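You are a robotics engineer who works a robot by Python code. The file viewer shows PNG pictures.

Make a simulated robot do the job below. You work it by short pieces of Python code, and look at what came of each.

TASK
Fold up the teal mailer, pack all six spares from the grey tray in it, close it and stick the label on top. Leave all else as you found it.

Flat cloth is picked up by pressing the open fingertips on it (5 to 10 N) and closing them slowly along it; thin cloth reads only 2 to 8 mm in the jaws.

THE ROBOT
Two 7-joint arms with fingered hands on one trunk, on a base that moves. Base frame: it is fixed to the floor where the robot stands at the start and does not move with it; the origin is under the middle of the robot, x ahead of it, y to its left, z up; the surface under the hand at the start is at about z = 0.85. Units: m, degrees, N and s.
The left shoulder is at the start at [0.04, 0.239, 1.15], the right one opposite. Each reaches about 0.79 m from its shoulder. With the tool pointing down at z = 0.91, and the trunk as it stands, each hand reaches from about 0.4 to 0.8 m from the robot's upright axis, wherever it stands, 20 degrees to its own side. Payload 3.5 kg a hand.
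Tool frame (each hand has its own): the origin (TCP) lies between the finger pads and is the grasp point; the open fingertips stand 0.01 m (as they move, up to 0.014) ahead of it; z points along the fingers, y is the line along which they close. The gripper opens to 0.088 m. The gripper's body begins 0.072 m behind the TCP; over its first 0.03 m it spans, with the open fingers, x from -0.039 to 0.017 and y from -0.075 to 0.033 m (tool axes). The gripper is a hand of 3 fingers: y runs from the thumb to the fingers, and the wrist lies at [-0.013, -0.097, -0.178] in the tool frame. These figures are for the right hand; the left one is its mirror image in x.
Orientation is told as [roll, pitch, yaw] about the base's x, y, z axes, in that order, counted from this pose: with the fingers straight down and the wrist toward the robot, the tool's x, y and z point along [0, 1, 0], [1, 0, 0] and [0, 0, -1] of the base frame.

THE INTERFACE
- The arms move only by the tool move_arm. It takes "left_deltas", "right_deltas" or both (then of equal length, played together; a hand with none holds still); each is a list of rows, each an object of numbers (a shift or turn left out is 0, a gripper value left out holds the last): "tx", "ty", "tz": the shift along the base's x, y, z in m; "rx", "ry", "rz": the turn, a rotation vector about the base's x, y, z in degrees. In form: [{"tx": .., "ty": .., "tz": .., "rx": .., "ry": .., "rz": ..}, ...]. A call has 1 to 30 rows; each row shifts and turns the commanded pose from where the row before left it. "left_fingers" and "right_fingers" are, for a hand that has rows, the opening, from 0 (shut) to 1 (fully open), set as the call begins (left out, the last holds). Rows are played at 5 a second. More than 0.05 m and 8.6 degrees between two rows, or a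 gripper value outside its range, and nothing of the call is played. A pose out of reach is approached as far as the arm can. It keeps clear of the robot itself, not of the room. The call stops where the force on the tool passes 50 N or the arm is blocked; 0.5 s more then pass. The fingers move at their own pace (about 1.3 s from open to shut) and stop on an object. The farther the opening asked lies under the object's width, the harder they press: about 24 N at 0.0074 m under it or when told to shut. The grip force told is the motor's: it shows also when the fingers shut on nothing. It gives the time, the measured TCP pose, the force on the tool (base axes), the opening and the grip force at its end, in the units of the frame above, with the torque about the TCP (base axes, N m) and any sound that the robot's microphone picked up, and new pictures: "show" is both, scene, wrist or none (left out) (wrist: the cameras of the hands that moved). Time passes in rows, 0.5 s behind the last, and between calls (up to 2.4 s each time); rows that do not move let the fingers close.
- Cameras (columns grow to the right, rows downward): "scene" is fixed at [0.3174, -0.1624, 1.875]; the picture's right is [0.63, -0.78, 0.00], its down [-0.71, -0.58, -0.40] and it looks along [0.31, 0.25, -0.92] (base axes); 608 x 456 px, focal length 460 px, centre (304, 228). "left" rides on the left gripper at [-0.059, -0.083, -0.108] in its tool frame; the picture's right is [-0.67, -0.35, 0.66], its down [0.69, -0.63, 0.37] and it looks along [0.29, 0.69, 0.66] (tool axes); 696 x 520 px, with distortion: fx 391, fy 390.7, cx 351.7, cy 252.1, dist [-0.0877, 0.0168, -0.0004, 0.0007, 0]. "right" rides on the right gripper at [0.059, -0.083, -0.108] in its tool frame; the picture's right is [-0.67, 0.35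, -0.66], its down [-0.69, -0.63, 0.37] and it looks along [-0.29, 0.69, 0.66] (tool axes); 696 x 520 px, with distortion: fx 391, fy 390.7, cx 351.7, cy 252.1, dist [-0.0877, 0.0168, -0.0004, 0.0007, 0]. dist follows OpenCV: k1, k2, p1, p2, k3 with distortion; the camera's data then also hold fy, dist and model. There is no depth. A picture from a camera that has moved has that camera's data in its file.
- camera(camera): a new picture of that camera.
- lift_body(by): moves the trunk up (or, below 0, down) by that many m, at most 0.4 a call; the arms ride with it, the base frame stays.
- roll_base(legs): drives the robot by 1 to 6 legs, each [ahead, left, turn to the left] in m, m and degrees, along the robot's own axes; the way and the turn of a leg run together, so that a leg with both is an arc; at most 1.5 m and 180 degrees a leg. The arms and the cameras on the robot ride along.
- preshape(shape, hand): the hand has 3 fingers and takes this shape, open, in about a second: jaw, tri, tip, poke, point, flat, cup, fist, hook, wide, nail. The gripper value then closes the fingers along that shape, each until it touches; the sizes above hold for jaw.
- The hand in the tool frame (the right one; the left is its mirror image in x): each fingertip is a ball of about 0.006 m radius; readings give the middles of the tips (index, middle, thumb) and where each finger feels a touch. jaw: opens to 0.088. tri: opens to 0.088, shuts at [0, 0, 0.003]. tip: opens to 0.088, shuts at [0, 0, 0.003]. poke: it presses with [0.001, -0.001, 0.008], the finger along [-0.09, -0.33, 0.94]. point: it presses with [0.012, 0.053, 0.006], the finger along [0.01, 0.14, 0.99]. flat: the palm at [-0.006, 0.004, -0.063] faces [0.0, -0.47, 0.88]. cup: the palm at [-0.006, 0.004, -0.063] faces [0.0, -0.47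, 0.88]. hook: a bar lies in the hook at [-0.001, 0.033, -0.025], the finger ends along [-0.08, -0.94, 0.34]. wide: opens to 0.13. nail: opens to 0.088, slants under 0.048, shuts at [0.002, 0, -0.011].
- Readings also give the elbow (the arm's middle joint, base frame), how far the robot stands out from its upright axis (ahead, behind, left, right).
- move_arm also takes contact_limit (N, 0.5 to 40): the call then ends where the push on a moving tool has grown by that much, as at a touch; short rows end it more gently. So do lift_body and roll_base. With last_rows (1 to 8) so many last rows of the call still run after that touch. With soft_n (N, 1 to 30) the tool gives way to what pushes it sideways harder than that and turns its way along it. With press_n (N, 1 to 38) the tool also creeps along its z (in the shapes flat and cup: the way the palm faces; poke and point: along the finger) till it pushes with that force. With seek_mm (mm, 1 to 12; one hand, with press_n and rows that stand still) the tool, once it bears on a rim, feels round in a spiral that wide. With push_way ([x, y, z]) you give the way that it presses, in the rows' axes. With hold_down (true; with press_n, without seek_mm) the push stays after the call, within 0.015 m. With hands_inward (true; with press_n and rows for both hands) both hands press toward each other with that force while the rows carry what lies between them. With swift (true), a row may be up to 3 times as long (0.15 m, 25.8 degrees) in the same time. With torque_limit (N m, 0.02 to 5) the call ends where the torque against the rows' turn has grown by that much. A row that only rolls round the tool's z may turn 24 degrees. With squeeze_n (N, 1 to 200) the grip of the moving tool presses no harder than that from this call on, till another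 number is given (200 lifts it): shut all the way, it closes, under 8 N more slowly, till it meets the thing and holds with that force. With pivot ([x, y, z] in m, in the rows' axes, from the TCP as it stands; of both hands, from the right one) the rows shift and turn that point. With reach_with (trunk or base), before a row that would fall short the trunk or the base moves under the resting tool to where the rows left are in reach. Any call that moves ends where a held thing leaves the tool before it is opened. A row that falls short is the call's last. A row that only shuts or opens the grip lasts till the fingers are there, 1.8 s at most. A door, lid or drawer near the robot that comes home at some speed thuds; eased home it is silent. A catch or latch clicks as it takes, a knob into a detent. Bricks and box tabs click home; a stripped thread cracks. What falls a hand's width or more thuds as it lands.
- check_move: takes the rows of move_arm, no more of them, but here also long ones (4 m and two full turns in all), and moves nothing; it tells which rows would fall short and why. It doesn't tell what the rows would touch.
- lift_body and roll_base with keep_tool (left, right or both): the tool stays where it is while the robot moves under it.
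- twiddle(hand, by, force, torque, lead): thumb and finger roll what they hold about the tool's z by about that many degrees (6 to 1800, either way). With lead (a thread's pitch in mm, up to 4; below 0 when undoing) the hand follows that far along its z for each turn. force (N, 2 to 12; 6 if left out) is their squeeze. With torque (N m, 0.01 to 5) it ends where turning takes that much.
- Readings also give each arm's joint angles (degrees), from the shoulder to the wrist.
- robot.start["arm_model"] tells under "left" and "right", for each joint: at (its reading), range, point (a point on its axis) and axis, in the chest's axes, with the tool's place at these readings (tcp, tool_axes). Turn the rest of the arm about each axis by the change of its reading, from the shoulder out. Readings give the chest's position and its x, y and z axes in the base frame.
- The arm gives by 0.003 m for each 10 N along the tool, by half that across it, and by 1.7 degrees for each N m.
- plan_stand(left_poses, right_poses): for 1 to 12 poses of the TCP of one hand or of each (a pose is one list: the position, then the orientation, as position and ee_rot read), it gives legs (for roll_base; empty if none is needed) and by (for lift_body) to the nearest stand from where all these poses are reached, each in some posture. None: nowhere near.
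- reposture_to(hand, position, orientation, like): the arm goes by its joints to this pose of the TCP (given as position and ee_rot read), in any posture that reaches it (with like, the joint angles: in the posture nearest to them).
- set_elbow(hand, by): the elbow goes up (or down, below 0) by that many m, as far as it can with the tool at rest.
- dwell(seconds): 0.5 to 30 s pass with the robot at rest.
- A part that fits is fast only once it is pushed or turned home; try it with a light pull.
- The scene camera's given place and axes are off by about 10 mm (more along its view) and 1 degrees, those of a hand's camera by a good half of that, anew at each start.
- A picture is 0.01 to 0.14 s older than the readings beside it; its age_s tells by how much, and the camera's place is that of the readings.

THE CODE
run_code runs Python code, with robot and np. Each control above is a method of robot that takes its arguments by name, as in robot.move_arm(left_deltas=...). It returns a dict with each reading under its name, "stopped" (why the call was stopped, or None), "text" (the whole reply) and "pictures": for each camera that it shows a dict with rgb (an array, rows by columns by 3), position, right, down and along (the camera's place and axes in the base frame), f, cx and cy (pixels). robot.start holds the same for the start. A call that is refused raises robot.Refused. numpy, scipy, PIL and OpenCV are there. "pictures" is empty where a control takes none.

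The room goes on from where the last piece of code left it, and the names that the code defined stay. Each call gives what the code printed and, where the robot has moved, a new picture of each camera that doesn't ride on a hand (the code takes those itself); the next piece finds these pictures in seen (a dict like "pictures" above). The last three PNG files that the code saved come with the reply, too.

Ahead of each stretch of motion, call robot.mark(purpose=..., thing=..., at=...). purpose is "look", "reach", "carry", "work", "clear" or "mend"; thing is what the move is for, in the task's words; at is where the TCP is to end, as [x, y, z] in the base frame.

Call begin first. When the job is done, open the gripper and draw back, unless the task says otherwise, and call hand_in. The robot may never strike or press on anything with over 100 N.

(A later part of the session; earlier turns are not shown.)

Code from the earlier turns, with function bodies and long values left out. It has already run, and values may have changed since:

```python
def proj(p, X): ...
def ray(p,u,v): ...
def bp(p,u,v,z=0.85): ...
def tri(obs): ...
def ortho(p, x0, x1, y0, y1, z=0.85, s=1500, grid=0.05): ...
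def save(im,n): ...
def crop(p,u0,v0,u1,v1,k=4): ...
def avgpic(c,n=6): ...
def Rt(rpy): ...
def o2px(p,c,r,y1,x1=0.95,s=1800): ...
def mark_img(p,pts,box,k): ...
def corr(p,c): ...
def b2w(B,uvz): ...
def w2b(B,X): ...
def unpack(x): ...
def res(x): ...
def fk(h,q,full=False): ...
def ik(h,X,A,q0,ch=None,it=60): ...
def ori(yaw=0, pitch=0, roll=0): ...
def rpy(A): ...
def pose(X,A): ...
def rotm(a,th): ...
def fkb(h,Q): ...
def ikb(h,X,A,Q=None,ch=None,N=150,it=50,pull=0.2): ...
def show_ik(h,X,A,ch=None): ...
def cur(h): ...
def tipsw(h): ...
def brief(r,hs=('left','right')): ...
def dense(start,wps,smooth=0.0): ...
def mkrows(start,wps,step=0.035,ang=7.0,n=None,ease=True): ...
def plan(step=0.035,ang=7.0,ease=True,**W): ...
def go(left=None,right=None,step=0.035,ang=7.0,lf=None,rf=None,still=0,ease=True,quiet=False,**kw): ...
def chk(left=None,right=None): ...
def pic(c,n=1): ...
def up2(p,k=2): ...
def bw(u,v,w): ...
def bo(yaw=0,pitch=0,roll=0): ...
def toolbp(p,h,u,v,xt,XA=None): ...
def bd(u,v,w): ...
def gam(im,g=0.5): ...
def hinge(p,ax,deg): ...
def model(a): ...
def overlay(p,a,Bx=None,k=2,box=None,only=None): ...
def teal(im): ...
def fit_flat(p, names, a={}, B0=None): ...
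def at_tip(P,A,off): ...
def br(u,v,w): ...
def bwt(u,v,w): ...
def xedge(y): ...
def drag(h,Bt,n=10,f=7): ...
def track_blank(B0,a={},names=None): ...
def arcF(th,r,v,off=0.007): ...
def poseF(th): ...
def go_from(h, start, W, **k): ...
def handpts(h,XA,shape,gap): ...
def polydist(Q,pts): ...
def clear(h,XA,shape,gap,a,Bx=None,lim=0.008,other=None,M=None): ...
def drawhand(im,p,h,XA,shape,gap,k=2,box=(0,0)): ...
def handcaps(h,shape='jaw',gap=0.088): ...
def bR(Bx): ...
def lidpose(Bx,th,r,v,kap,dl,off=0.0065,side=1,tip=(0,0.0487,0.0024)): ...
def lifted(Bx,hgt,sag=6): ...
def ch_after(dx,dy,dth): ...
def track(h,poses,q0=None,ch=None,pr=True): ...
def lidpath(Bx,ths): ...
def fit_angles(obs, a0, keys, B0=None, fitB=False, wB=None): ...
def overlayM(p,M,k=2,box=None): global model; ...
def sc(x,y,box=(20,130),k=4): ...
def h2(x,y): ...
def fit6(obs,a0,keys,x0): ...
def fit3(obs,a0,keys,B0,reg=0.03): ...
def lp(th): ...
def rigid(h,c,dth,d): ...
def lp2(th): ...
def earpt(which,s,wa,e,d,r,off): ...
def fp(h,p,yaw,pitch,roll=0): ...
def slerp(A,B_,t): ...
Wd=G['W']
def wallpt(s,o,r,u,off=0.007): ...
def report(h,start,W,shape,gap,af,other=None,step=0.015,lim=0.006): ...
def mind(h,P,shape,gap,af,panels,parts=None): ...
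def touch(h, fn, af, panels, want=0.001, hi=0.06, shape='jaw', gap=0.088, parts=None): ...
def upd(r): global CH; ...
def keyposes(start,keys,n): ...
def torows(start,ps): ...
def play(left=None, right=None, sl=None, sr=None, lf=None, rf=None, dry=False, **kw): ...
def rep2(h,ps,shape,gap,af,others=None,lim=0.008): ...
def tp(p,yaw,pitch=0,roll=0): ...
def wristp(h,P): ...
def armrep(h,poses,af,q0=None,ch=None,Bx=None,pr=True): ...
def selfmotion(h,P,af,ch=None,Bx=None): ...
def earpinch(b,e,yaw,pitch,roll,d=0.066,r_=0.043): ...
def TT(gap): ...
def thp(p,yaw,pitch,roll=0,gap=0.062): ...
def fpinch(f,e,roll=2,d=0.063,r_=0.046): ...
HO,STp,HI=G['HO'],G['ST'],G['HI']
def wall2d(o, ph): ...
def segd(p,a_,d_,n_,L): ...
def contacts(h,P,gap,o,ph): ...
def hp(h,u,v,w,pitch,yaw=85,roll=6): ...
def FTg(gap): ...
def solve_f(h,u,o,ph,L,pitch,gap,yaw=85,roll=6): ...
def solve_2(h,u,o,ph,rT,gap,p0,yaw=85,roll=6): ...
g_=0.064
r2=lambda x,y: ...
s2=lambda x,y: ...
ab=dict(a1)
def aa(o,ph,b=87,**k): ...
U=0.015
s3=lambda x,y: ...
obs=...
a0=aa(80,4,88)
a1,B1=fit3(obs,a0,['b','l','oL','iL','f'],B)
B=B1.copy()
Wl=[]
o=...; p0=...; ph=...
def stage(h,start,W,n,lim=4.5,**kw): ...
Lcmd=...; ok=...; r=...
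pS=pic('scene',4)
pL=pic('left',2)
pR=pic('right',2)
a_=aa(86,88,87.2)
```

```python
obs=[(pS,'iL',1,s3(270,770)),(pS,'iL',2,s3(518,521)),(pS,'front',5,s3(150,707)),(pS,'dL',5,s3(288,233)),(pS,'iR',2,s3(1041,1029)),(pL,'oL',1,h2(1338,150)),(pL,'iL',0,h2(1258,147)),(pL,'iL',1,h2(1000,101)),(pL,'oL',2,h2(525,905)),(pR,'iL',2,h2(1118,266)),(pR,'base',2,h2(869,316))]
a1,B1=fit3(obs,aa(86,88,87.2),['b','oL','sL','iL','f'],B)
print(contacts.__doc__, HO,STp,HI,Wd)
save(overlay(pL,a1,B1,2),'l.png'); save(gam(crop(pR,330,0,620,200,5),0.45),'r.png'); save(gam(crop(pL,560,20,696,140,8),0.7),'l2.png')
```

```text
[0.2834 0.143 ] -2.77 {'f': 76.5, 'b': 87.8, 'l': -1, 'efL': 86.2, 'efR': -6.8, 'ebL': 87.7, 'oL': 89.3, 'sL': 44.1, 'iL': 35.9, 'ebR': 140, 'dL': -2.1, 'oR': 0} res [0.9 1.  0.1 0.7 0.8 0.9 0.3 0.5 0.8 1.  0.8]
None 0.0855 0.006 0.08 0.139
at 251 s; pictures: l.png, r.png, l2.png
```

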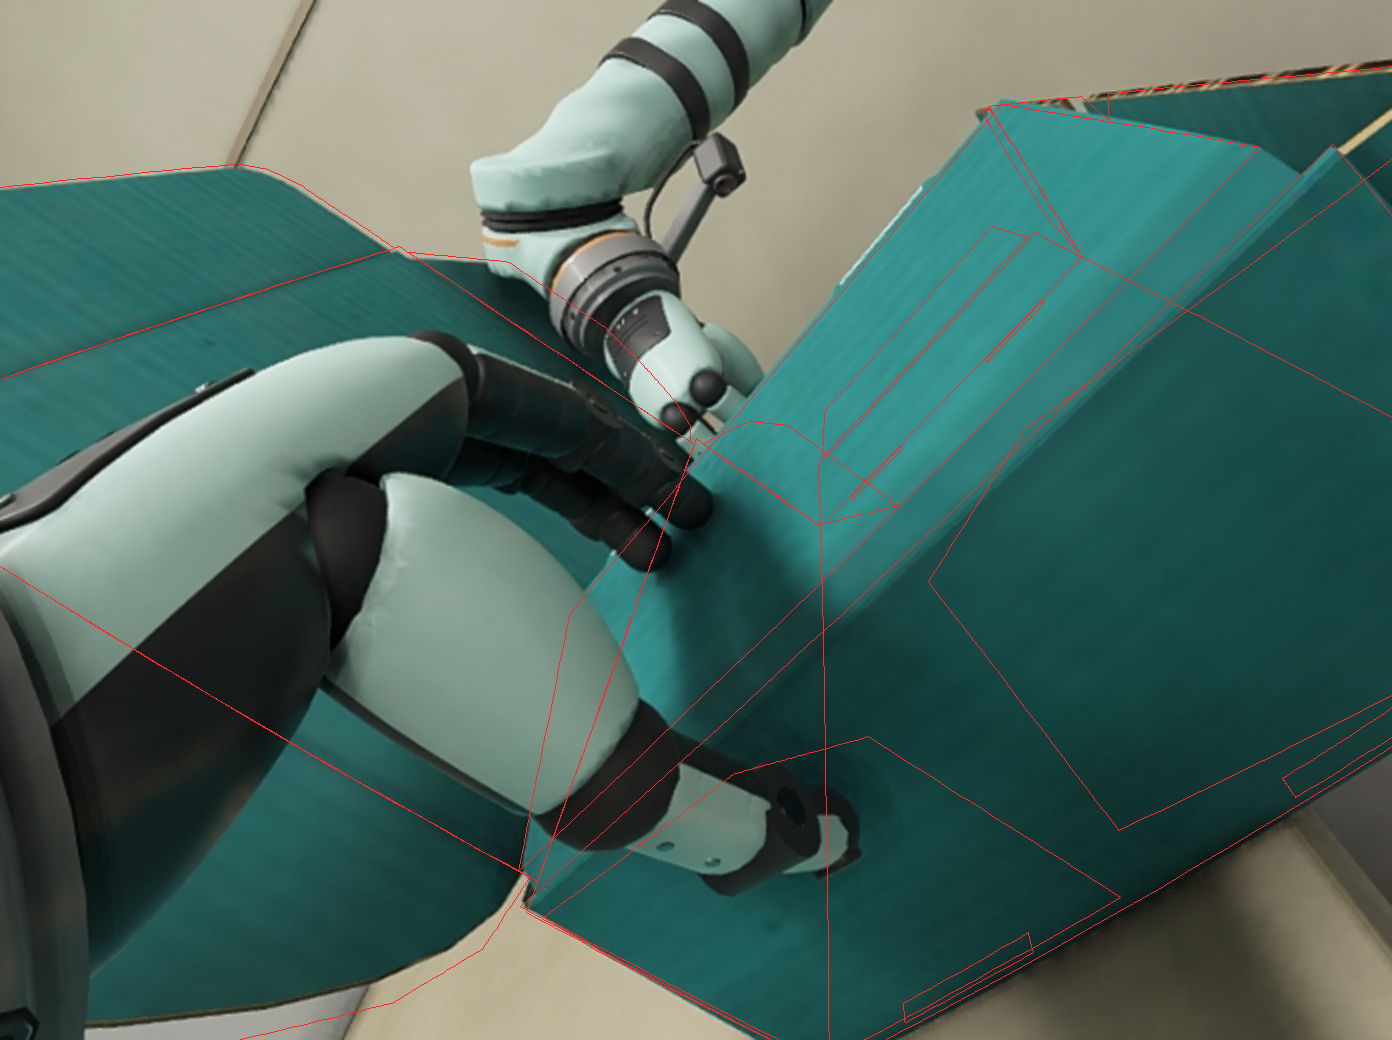

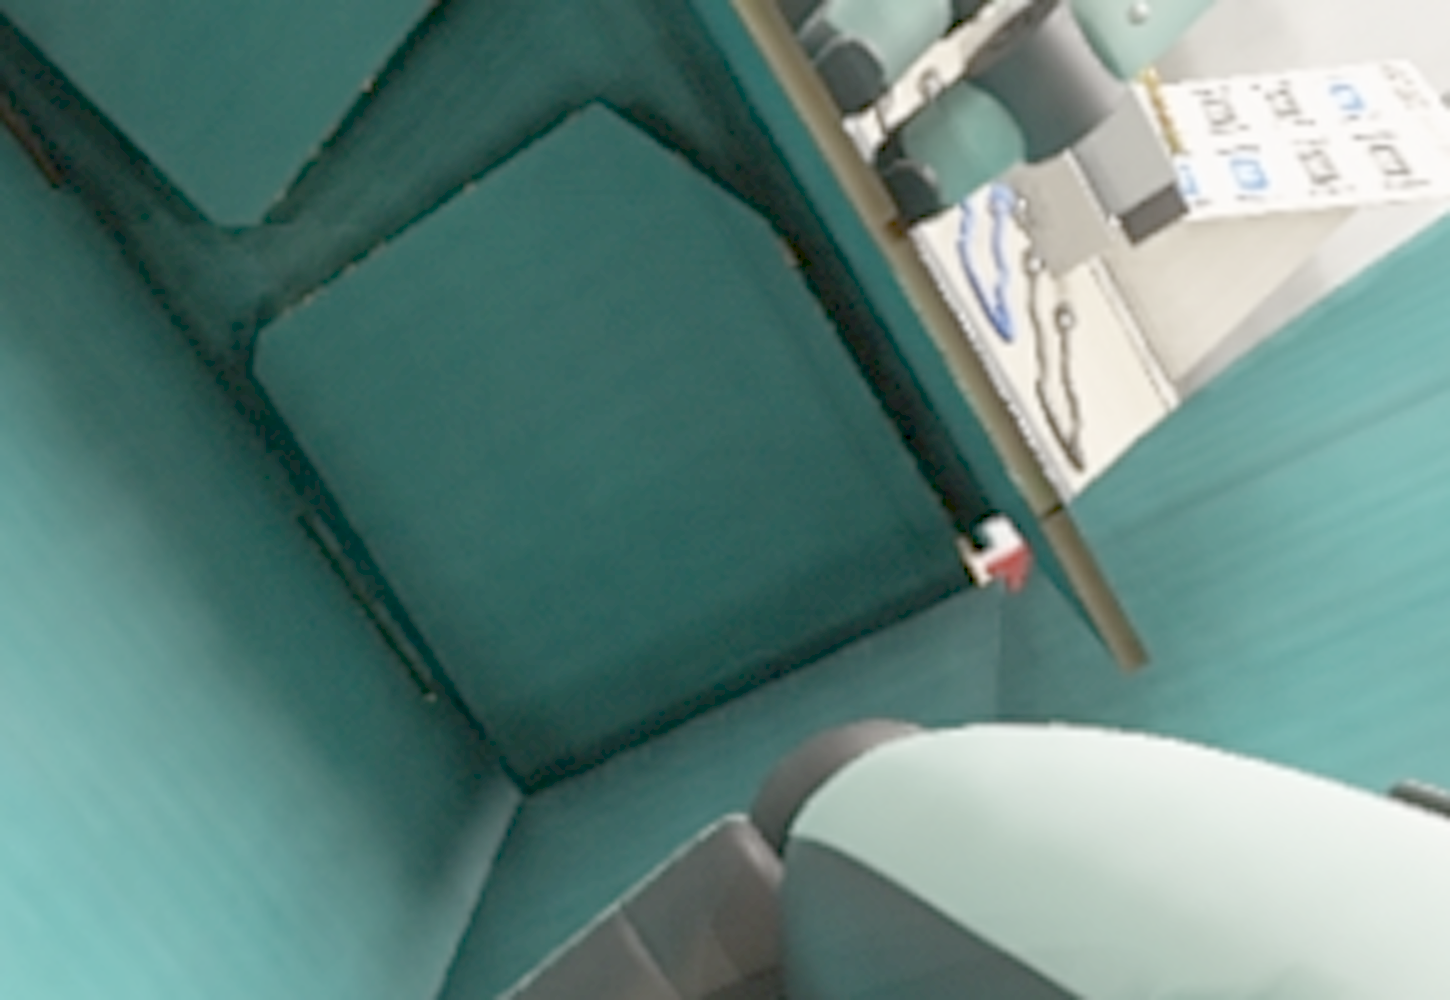

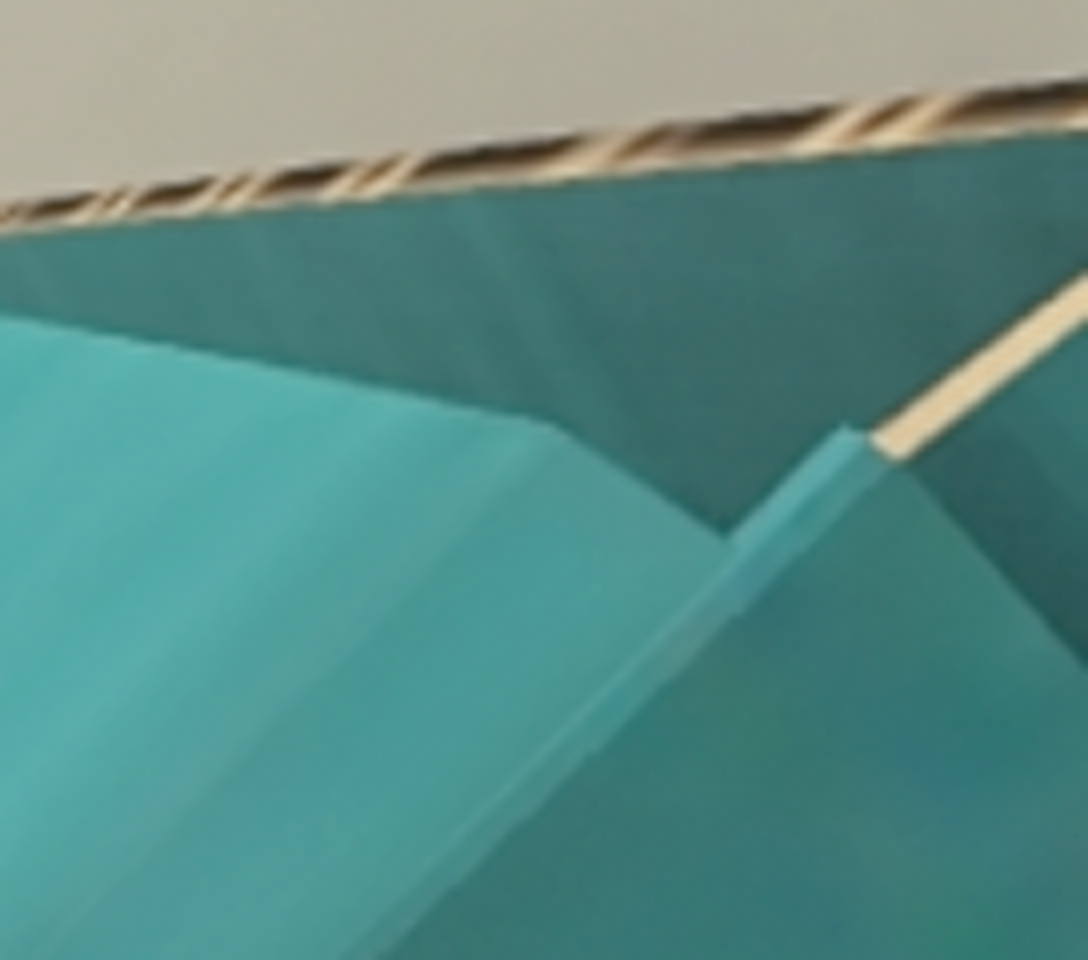

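```python
B=B1.copy(); ab.update(f=76.5,b=87.8)
Wl=[];p0=-25
for o,ph,rT in [(89,100,.06),(89,116,.058),(89,133,.052)]:
    P,p0=solve_2('left',U,o,ph,rT,g_,p0); P=(P[0]-[0,0.0005,0.0015],P[1]); Wl.append(P)
    print(o,ph,round(p0),w2b(B,P[0]).round(3),np.round(contacts('left',P,g_,o,ph),3),clear('left',P,'jaw',g_,aa(o,ph),other=('right',cur('right'),'jaw',0.003)))
robot.mark(purpose='work',thing='teal mailer left wall',at=Wl[2][0].tolist())
r,ok=stage('left',Lcmd,Wl,7,contact_limit=6); Lcmd=Wl[2]; print(r['right_force'])
pS=pic('scene',4);pL=pic('left',2);pR=pic('right',2)
a_=aa(89,133,87.8)
save(overlay(pS,a_,B,4,(60,150,360,440)),'s.png'); save(overlay(pL,a_,B,2),'l.png'); save(overlay(pR,a_,B,2),'r.png')
```

```text
89 100 -21 [0.018 0.113 0.926] [-0.001  0.06  -0.     0.058] {'thm/ebL': 3, 'ttip/ebL': -1, 'thm/oL': 2, 'ttip/oL': 1, 'itip/iL': 0, 'mtip/iL': 0}
89 116 -8 [0.018 0.113 0.915] [-0.001  0.063 -0.     0.075] {'thm/ebL': 1, 'ttip/ebL': 2, 'thm/oL': 1, 'ttip/oL': 3, 'thm/iL': 6, 'itip/iL': 0, 'mtip/iL': 0}
89 133 0 [0.018 0.12  0.903] [-0.001  0.064 -0.001  0.095] {'thm/ebL': 5, 'ttip/ebL': 7, 'thm/oL': 1, 'ttip/oL': 8, 'thm/iL': 4, 'itip/iL': 1, 'mtip/iL': 0}
left rows 7 max step 0.007 5.6
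t 253.5 stopped: stopped in row 7 (left hand): the force on the tool changed by as much as was asked; the commanded pose now lies on the row's line, as far along as the tool got
  left [0.3073, 0.2592, 0.9095] [5.8, -1.9, -87.6] F [-0.7, -0.2, 2.5] gap 0.0643 grip 0.0 q [54, 52, -44, 114, 97, -74, 3]
  | left_touch: [[-0.0067, 0.0345, 0.0068], [0.0076, 0.0361, 0.0084], -]
  | right_touch: [[0.0066, -0.0053, 0.0002], -, [0.008, -0.008, 0.0033]]
  | left joints allow a turn about the tool's z of: [240.0, -100.0]
  | stopped in row 7 (left hand): the force on the tool changed by as much as was asked; the commanded pose now lies on the row's line, as far along as the tool got
   miss left [-0.1 -2.8  6.1] 2.4
[-1.5, 0.2, 1.8]
at 253 s; pictures: scene, s.png, l.png, r.png
```

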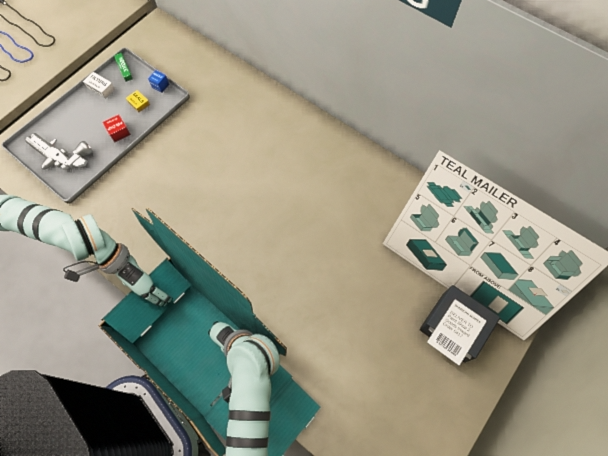

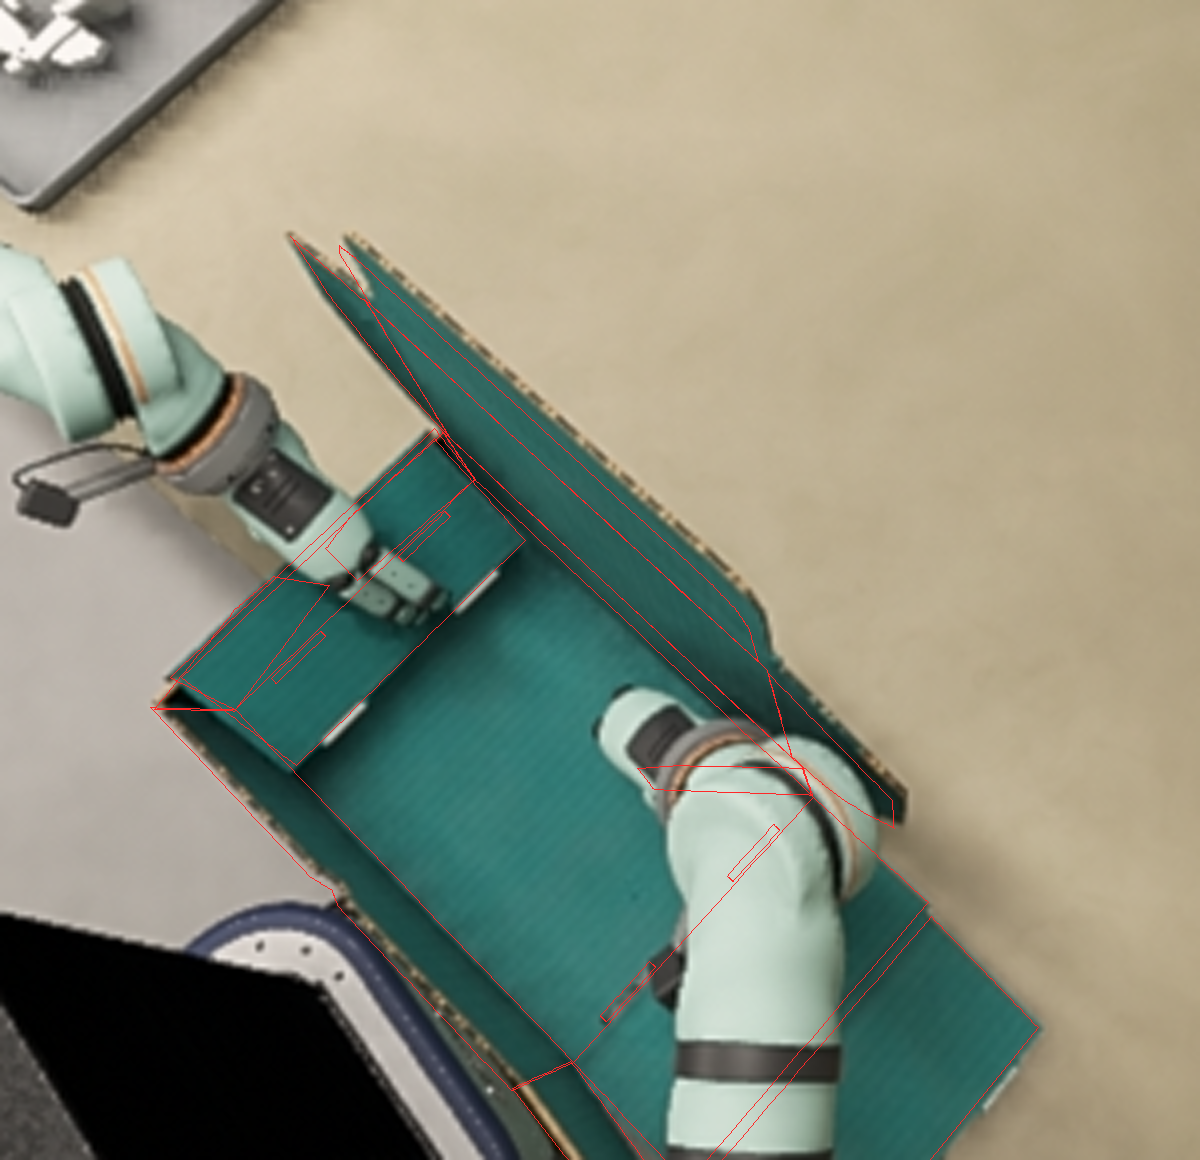

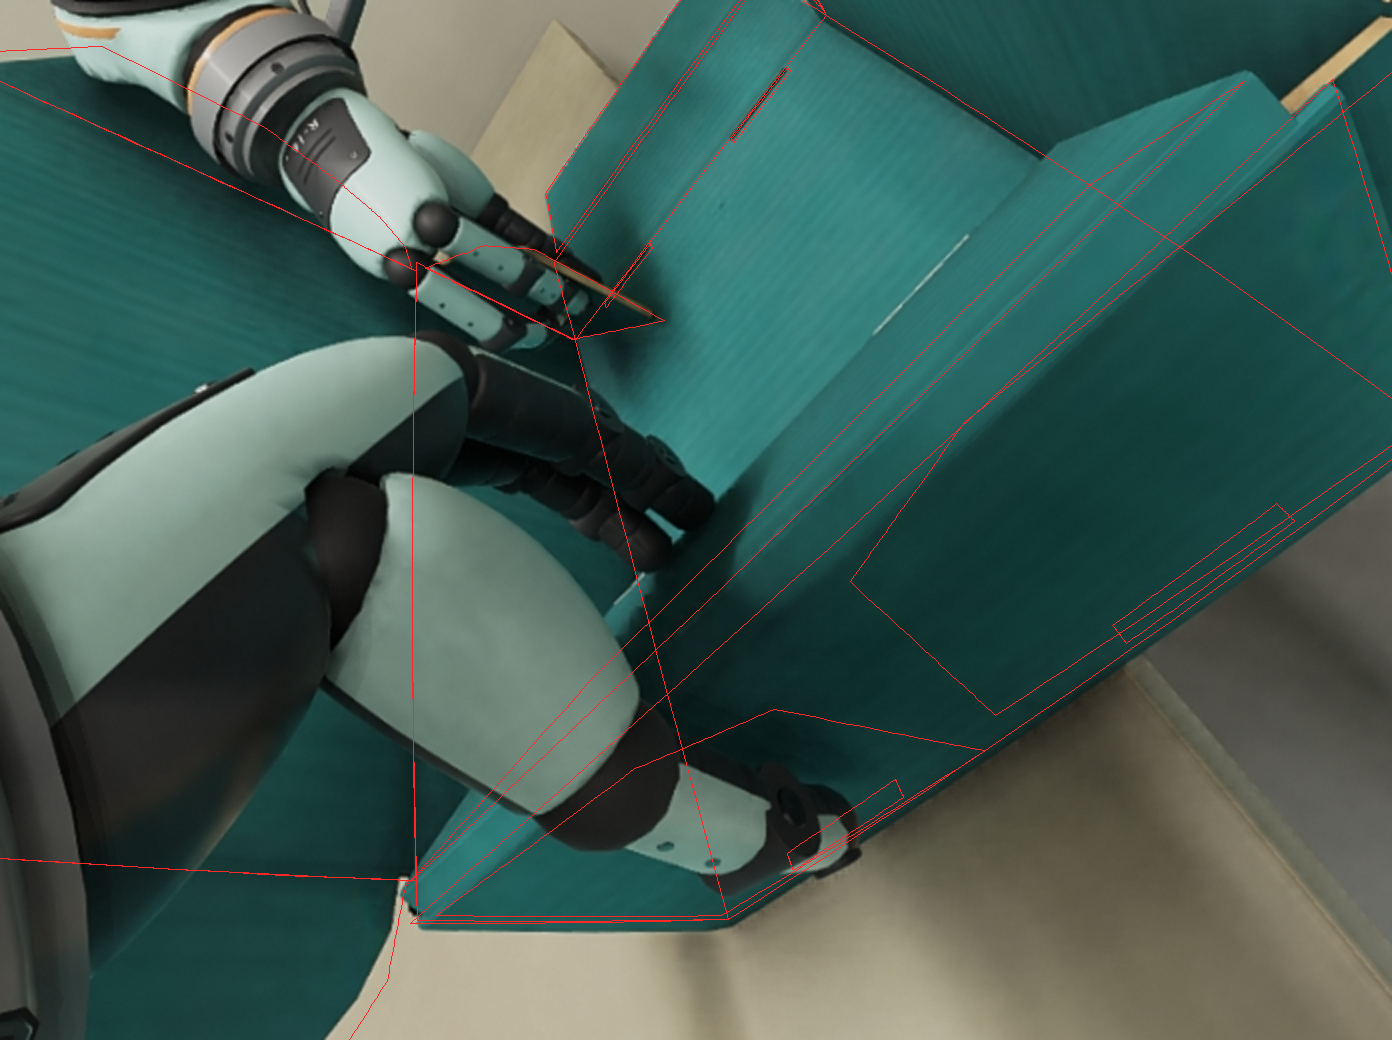

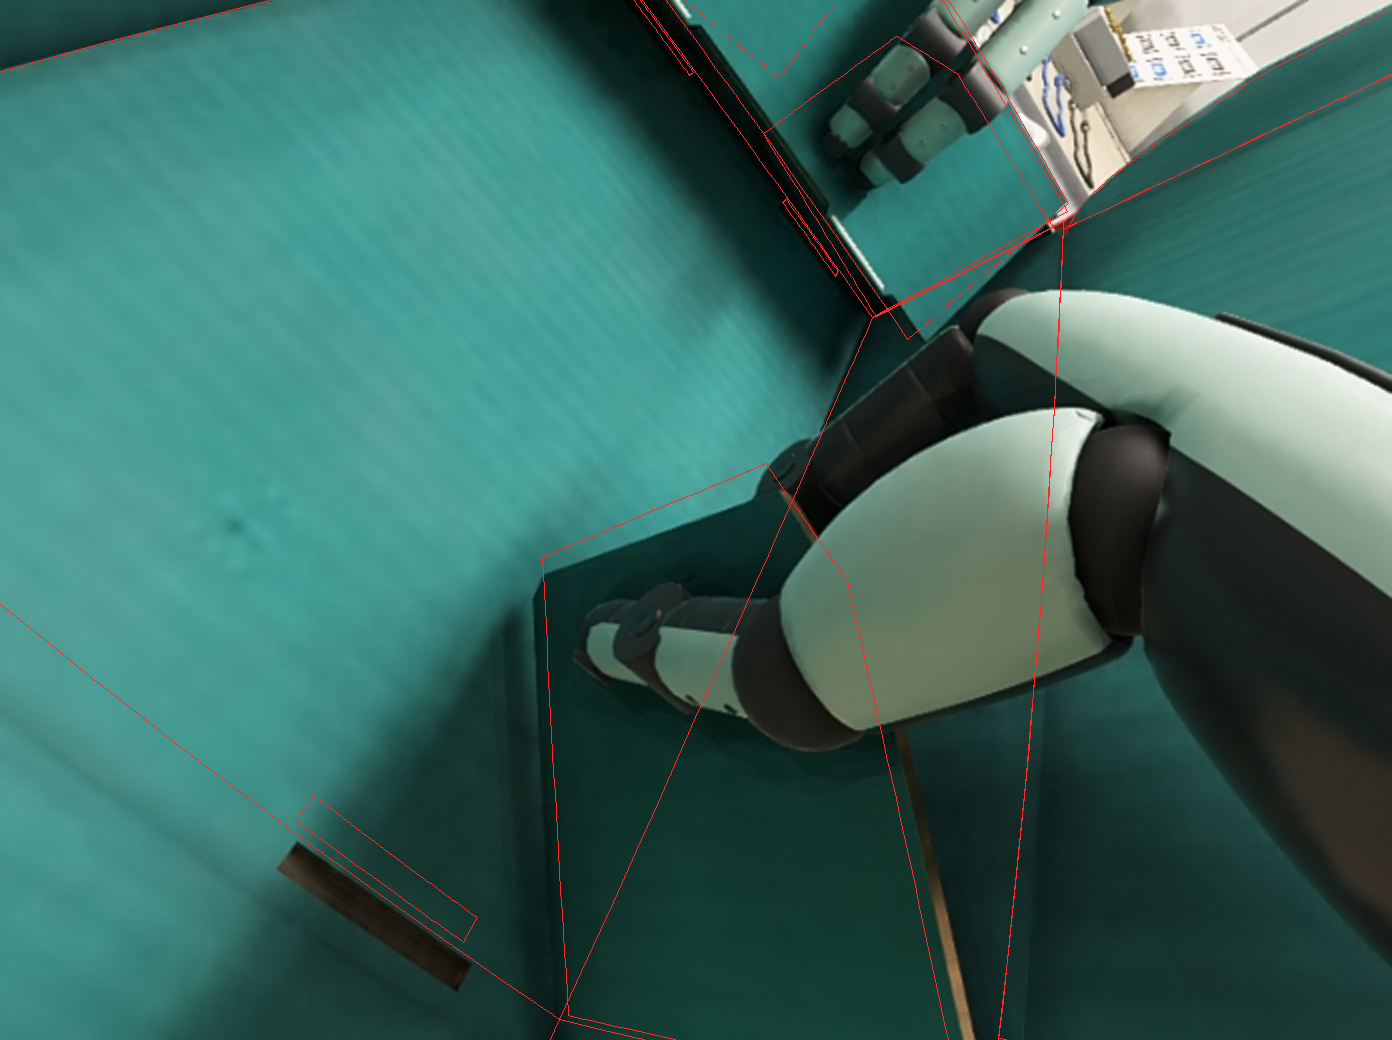

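```python
print(w2b(B,cur('left')[0]))
for gap in (0.064,0.05,0.04,0.03,0.02,0.008):
    for w in (0.058,0.050,0.042,0.034):
        for v in np.arange(0.16,0.1,-0.0005):
            P=hp('left',0.018,v,w,0,88,6)
            if contacts('left',P,gap,90,150)[2]<=0: break
        ph=[x for x in range(90,185) if contacts('left',P,gap,90,x)[0]>=0 or x==184][0]
        print(gap,w,round(v,4),ph,np.round(contacts('left',P,gap,90,ph),3),{k:x for k,x in clear('left',P,'jaw',gap,aa(90,min(ph,180))).items() if 'tip' not in k and 'eb' not in k and 'ef' not in k})
```

```text
[0.01820291 0.11723549 0.9095    ]
0.064 0.058 0.1155 128 [ 0.001  0.065 -0.     0.099] {'thm/oL': 2, 'thm/iL': 4}
0.064 0.05 0.1205 136 [ 0.001  0.065 -0.     0.091] {'thm/oL': 1, 'thm/iL': 6}
0.064 0.042 0.124 143 [ 0.001  0.067 -0.     0.093] {'thm/oL': 2, 'thm/iL': 6}
0.064 0.034 0.1275 149 [ 0.001  0.071 -0.     0.095] {'thm/oL': 2, 'thm/iL': 6}
0.05 0.058 0.118 133 [ 0.     0.057 -0.     0.084] {'thm/oL': 1, 'thm/iL': 5}
0.05 0.05 0.123 142 [ 0.     0.058 -0.     0.091] {'thm/oL': 1, 'thm/iL': 6}
0.05 0.042 0.126 149 [ 0.     0.061 -0.     0.093] {'thm/oL': 2, 'thm/iL': 6}
0.05 0.034 0.1285 154 [ 0.     0.066 -0.     0.09 ] {'thm/oL': 1, 'thm/iL': 6, 'idx/iL': 8}
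0.04 0.058 0.121 140 [ 0.001  0.05  -0.     0.073] {'thm/oL': 1, 'thm/iL': 6}
0.04 0.05 0.1245 148 [ 0.001  0.053 -0.     0.091] {'thm/oL': 1, 'thm/iL': 6}
0.04 0.042 0.127 154 [ 0.     0.057 -0.     0.093] {'thm/oL': 1, 'thm/iL': 6}
0.04 0.034 0.1295 159 [ 0.     0.063 -0.     0.09 ] {'thm/oL': 1, 'thm/iL': 7, 'idx/iL': 7}
0.03 0.058 0.1255 149 [ 0.001  0.043 -0.     0.055] {'thm/oL': 2}
0.03 0.05 0.1265 155 [ 0.001  0.048 -0.     0.091] {'thm/oL': 2, 'thm/iL': 7}
0.03 0.042 0.1285 160 [ 0.     0.054 -0.     0.093] {'thm/oL': 1, 'thm/iL': 7}
0.03 0.034 0.1305 165 [ 0.001  0.06  -0.     0.09 ] {'thm/oL': 1, 'thm/iL': 7, 'idx/iL': 8}
0.02 0.058 0.1305 162 [ 0.     0.036 -0.     0.055] {'thm/oL': 4}
0.02 0.05 0.1305 165 [ 0.     0.043 -0.     0.047] {'thm/oL': 4, 'idx/iL': 8}
0.02 0.042 0.1305 167 [ 0.     0.051 -0.     0.039] {'thm/oL': 2, 'thm/iL': 8, 'idx/iL': 7}
0.02 0.034 0.1315 170 [ 0.     0.058 -0.     0.09 ] {'thm/oL': 1, 'thm/iL': 7, 'idx/iL': 7}
0.008 0.058 0.136 181 [ 0.     0.031 -0.     0.055] {'thm/oL': 5, 'mid/iL': 8, 'idx/iL': 5}
0.008 0.05 0.136 181 [ 0.     0.039 -0.     0.047] {'thm/oL': 5, 'mid/iL': 8, 'idx/iL': 5}
0.008 0.042 0.136 181 [ 0.     0.047 -0.     0.039] {'thm/oL': 5, 'mid/iL': 8, 'idx/iL': 5}
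0.008 0.034 0.136 181 [ 0.001  0.055 -0.     0.031] {'thm/oL': 4, 'mid/iL': 8, 'idx/iL': 5, 'palm/iL': 7}
at 253 s; pictures: none, as the robot has not moved
```

```python
Wl=[hp('left',0.018,v,w,0,86,6) for v,w in [(0.124,0.055),(0.130,0.050),(0.1345,0.046),(0.136,0.044)]]
robot.mark(purpose='work',thing='teal mailer left wall',at=Wl[-1][0].tolist())
r=play(left=Wl+[Wl[-1]]*3,lf=0.0,squeeze_n=16); print(r['right_force'])
pS=pic('scene',4);pL=pic('left',2);pR=pic('right',2)
a_=aa(90,178,87.8)
save(crop(pS,60,230,260,400,6),'s.png'); save(overlay(pL,a_,B,2),'l.png'); save(gam(crop(pR,280,0,620,200,4),0.6),'r.png')
```

```text
left rows 7 max step 0.008 2.2
t 255.4 stopped: None
  left [0.307, 0.2742, 0.8988] [6.2, -1.3, -89.0] F [-0.3, -4.9, 15.1] gap 0.0563 grip 0.0 q [51, 54, -43, 113, 98, -74, -2]
  | left_mean force: [-0.25, -4.55, 14.38]
  | left_touch: [[-0.0056, 0.0449, 0.0045], [0.0088, 0.046, 0.0051], -]
  | right_mean force: [-1.17, 0.37, 1.91]
  | right_touch: [[0.0056, -0.0049, 0.0011], -, [0.0077, -0.0084, 0.0026]]
  | left joints allow a turn about the tool's z of: [240.0, -100.0]
   miss left [-1.  -3.8  4.8] 1.3
[-1.7, 0.4, 2.1]
at 256 s; pictures: scene, s.png, l.png, r.png
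```

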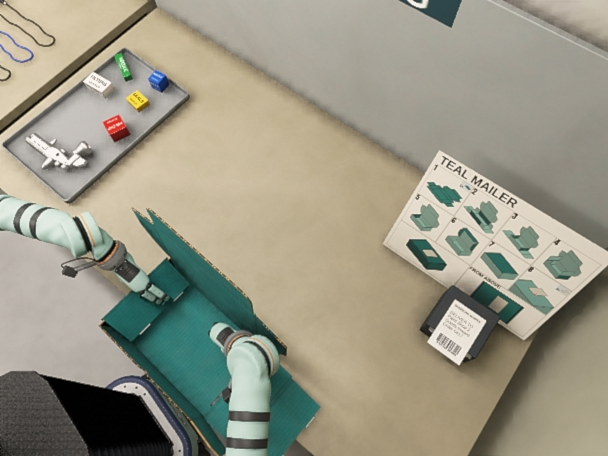

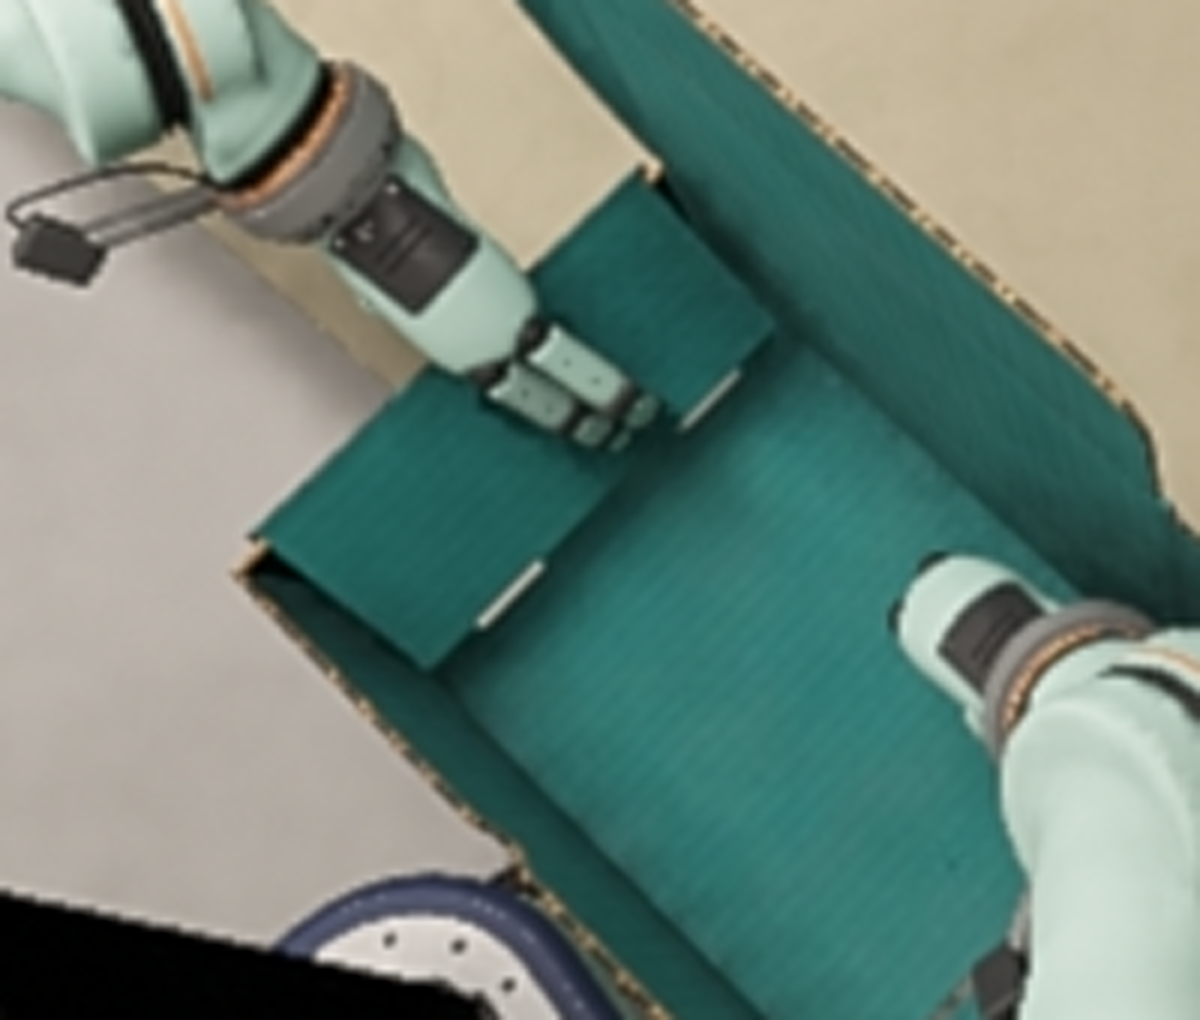

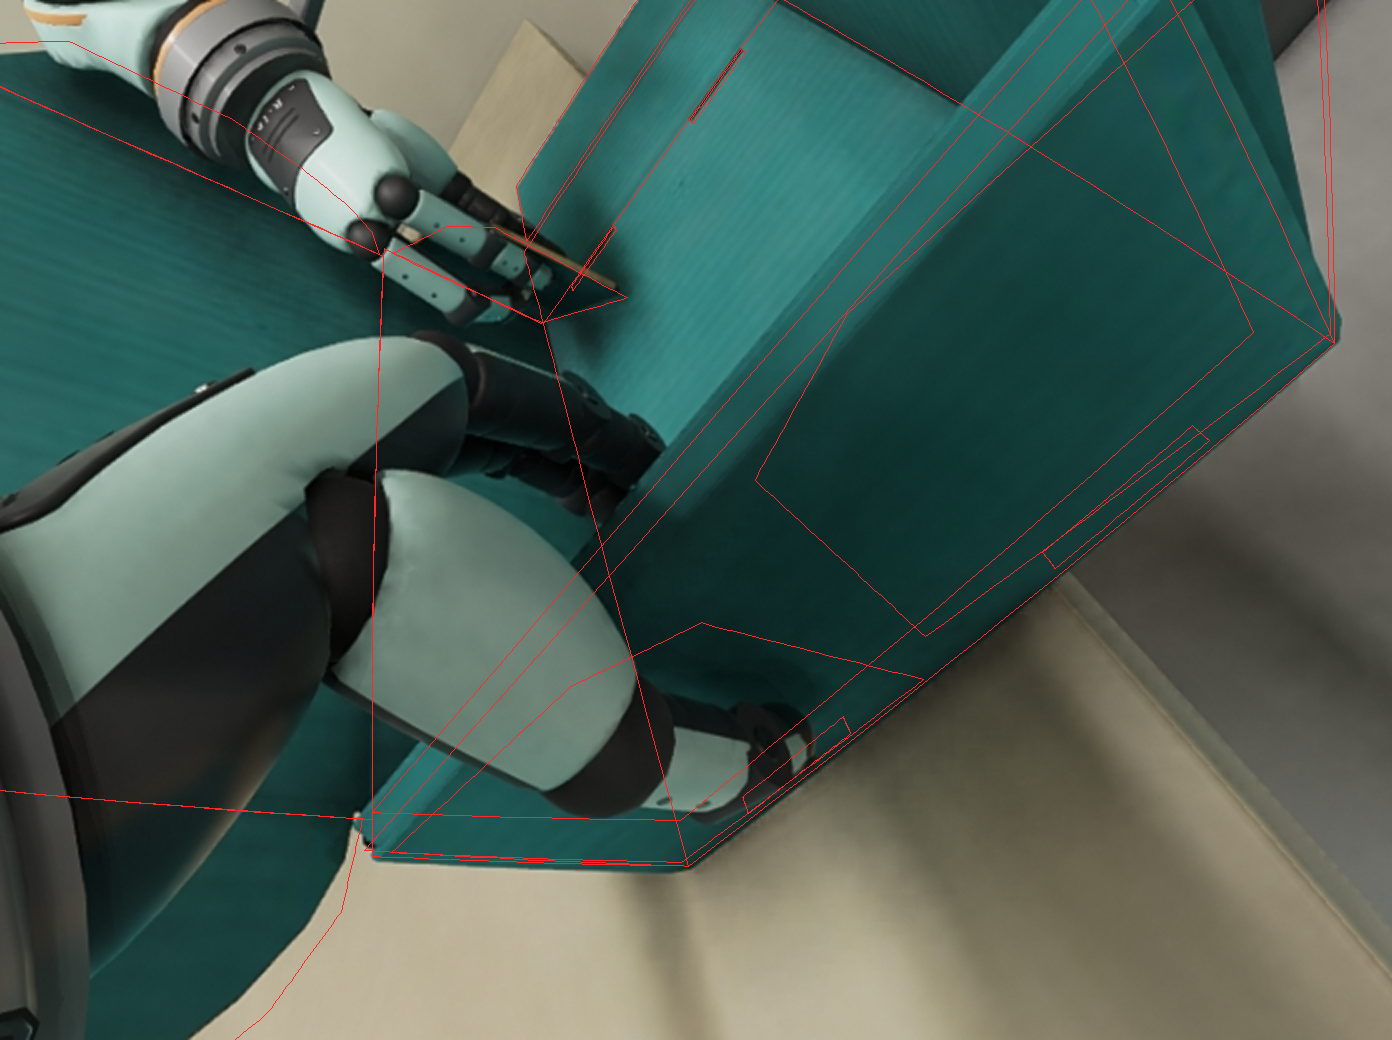

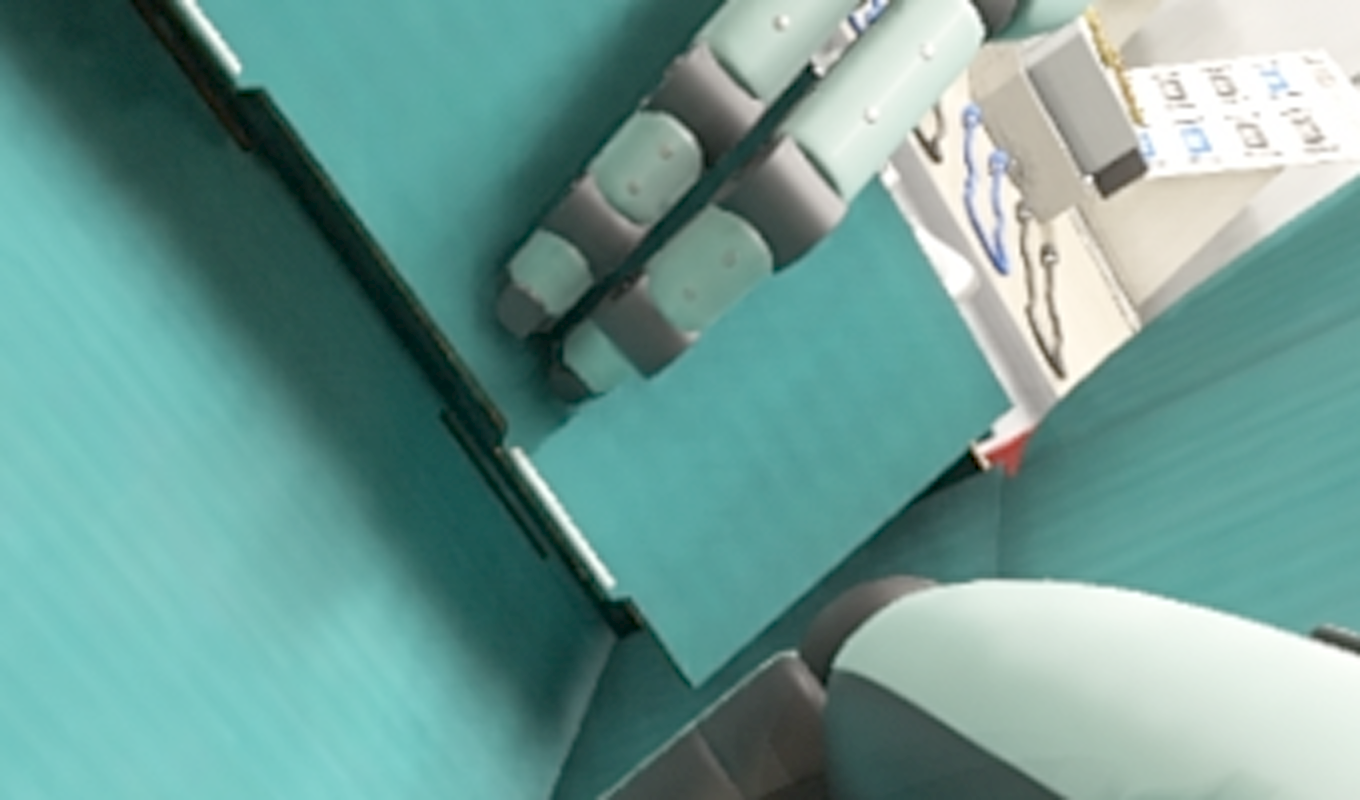

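```python
print(r['text'])
save(gam(crop(pS,85,290,165,370,14),0.6),'s.png'); save(gam(crop(pL,140,150,440,470,4),0.55),'l.png')
obs=[(pS,'iL',1,sc(428,667,(60,230),6)),(pS,'iL',2,sc(775,325,(60,230),6)),(pS,'front',5,sc(235,573,(60,230),6)),(pS,'oL',1,sc(250,538,(60,230),6)),(pL,'oL',0,h2(1337,342)),(pL,'oL',2,h2(374,857)),(pL,'oL',3,h2(688,868)),(pR,'iL',2,sc(695,687,(280,0),4)),(pR,'base',2,sc(615,635,(280,0),4)),(pL,'iR',2,h2(517,187))]
a1,B1=fit3(obs,aa(89,137,87.8),['oL','iL','f'],B)
```

```text
clock: 255.4
left_position: [0.307, 0.2742, 0.8988]
left_ee_rot: [6.2, -1.3, -89.0]
left_force: [-0.3, -4.9, 15.1]
left_mean force: [-0.25, -4.55, 14.38]
left_wrist_torque: [-0.65, -0.03, 0.0]
left_finger_gap: 0.0563
left_grasp_force: 0.0
left_shape: jaw
left_fingertips: [[-0.0052, 0.0484, 0.0011], [0.0099, 0.0475, 0.0025], [0.0001, -0.0231, 0.0024]]
left_touch: [[-0.0056, 0.0449, 0.0045], [0.0088, 0.046, 0.0051], -]
left_joint angles: [51.3, 53.8, -42.9, 113.4, 97.8, -73.6, -1.6]
left_elbow: [0.1773, 0.6359, 1.0335]
right_position: [0.3342, 0.0587, 0.8907]
right_ee_rot: [-4.0, 0.1, 87.5]
right_force: [-1.7, 0.4, 2.1]
right_mean force: [-1.17, 0.37, 1.91]
right_wrist_torque: [-0.09, 0.04, -0.01]
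right_finger_gap: 0.0
right_grasp_force: 22.2
right_shape: jaw
right_fingertips: [[0.0043, -0.0032, 0.0017], [-0.0087, -0.007, -0.002], [0.0105, -0.0098, 0.0033]]
right_touch: [[0.0056, -0.0049, 0.0011], -, [0.0077, -0.0084, 0.0026]]
right_joint angles: [66.1, 46.7, -53.5, 85.1, 122.4, -79.6, -34.4]
right_elbow: [0.0824, -0.1846, 1.0646]
left joints allow a turn about the tool's z of: [240.0, -100.0]
trunk travel left (down, up): [-0.226, 0.229]
robot x, y, heading: [-0.1622, 0.2523, -10.2]
stands out: [0.592, 0.261, 0.508, 0.462]
chest position: [-0.1486, 0.2475, 1.1489]
chest axes: [[0.9746, -0.1746, -0.1403], [0.1765, 0.9843, 0.0009], [0.1379, -0.0256, 0.9901]]
[0.2824 0.1431] -2.65 {'f': 80.4, 'b': 87.8, 'l': -1, 'efL': 86.2, 'efR': -6.8, 'ebL': 87.7, 'oL': 88.2, 'sL': 68.5, 'iL': 68.9, 'ebR': 140, 'dL': -2.1, 'oR': 0} res [1.6 0.6 0.2 0.2 0.7 1.1 0.6 0.9 0.9 0.4]
at 256 s; pictures: s.png, l.png
```

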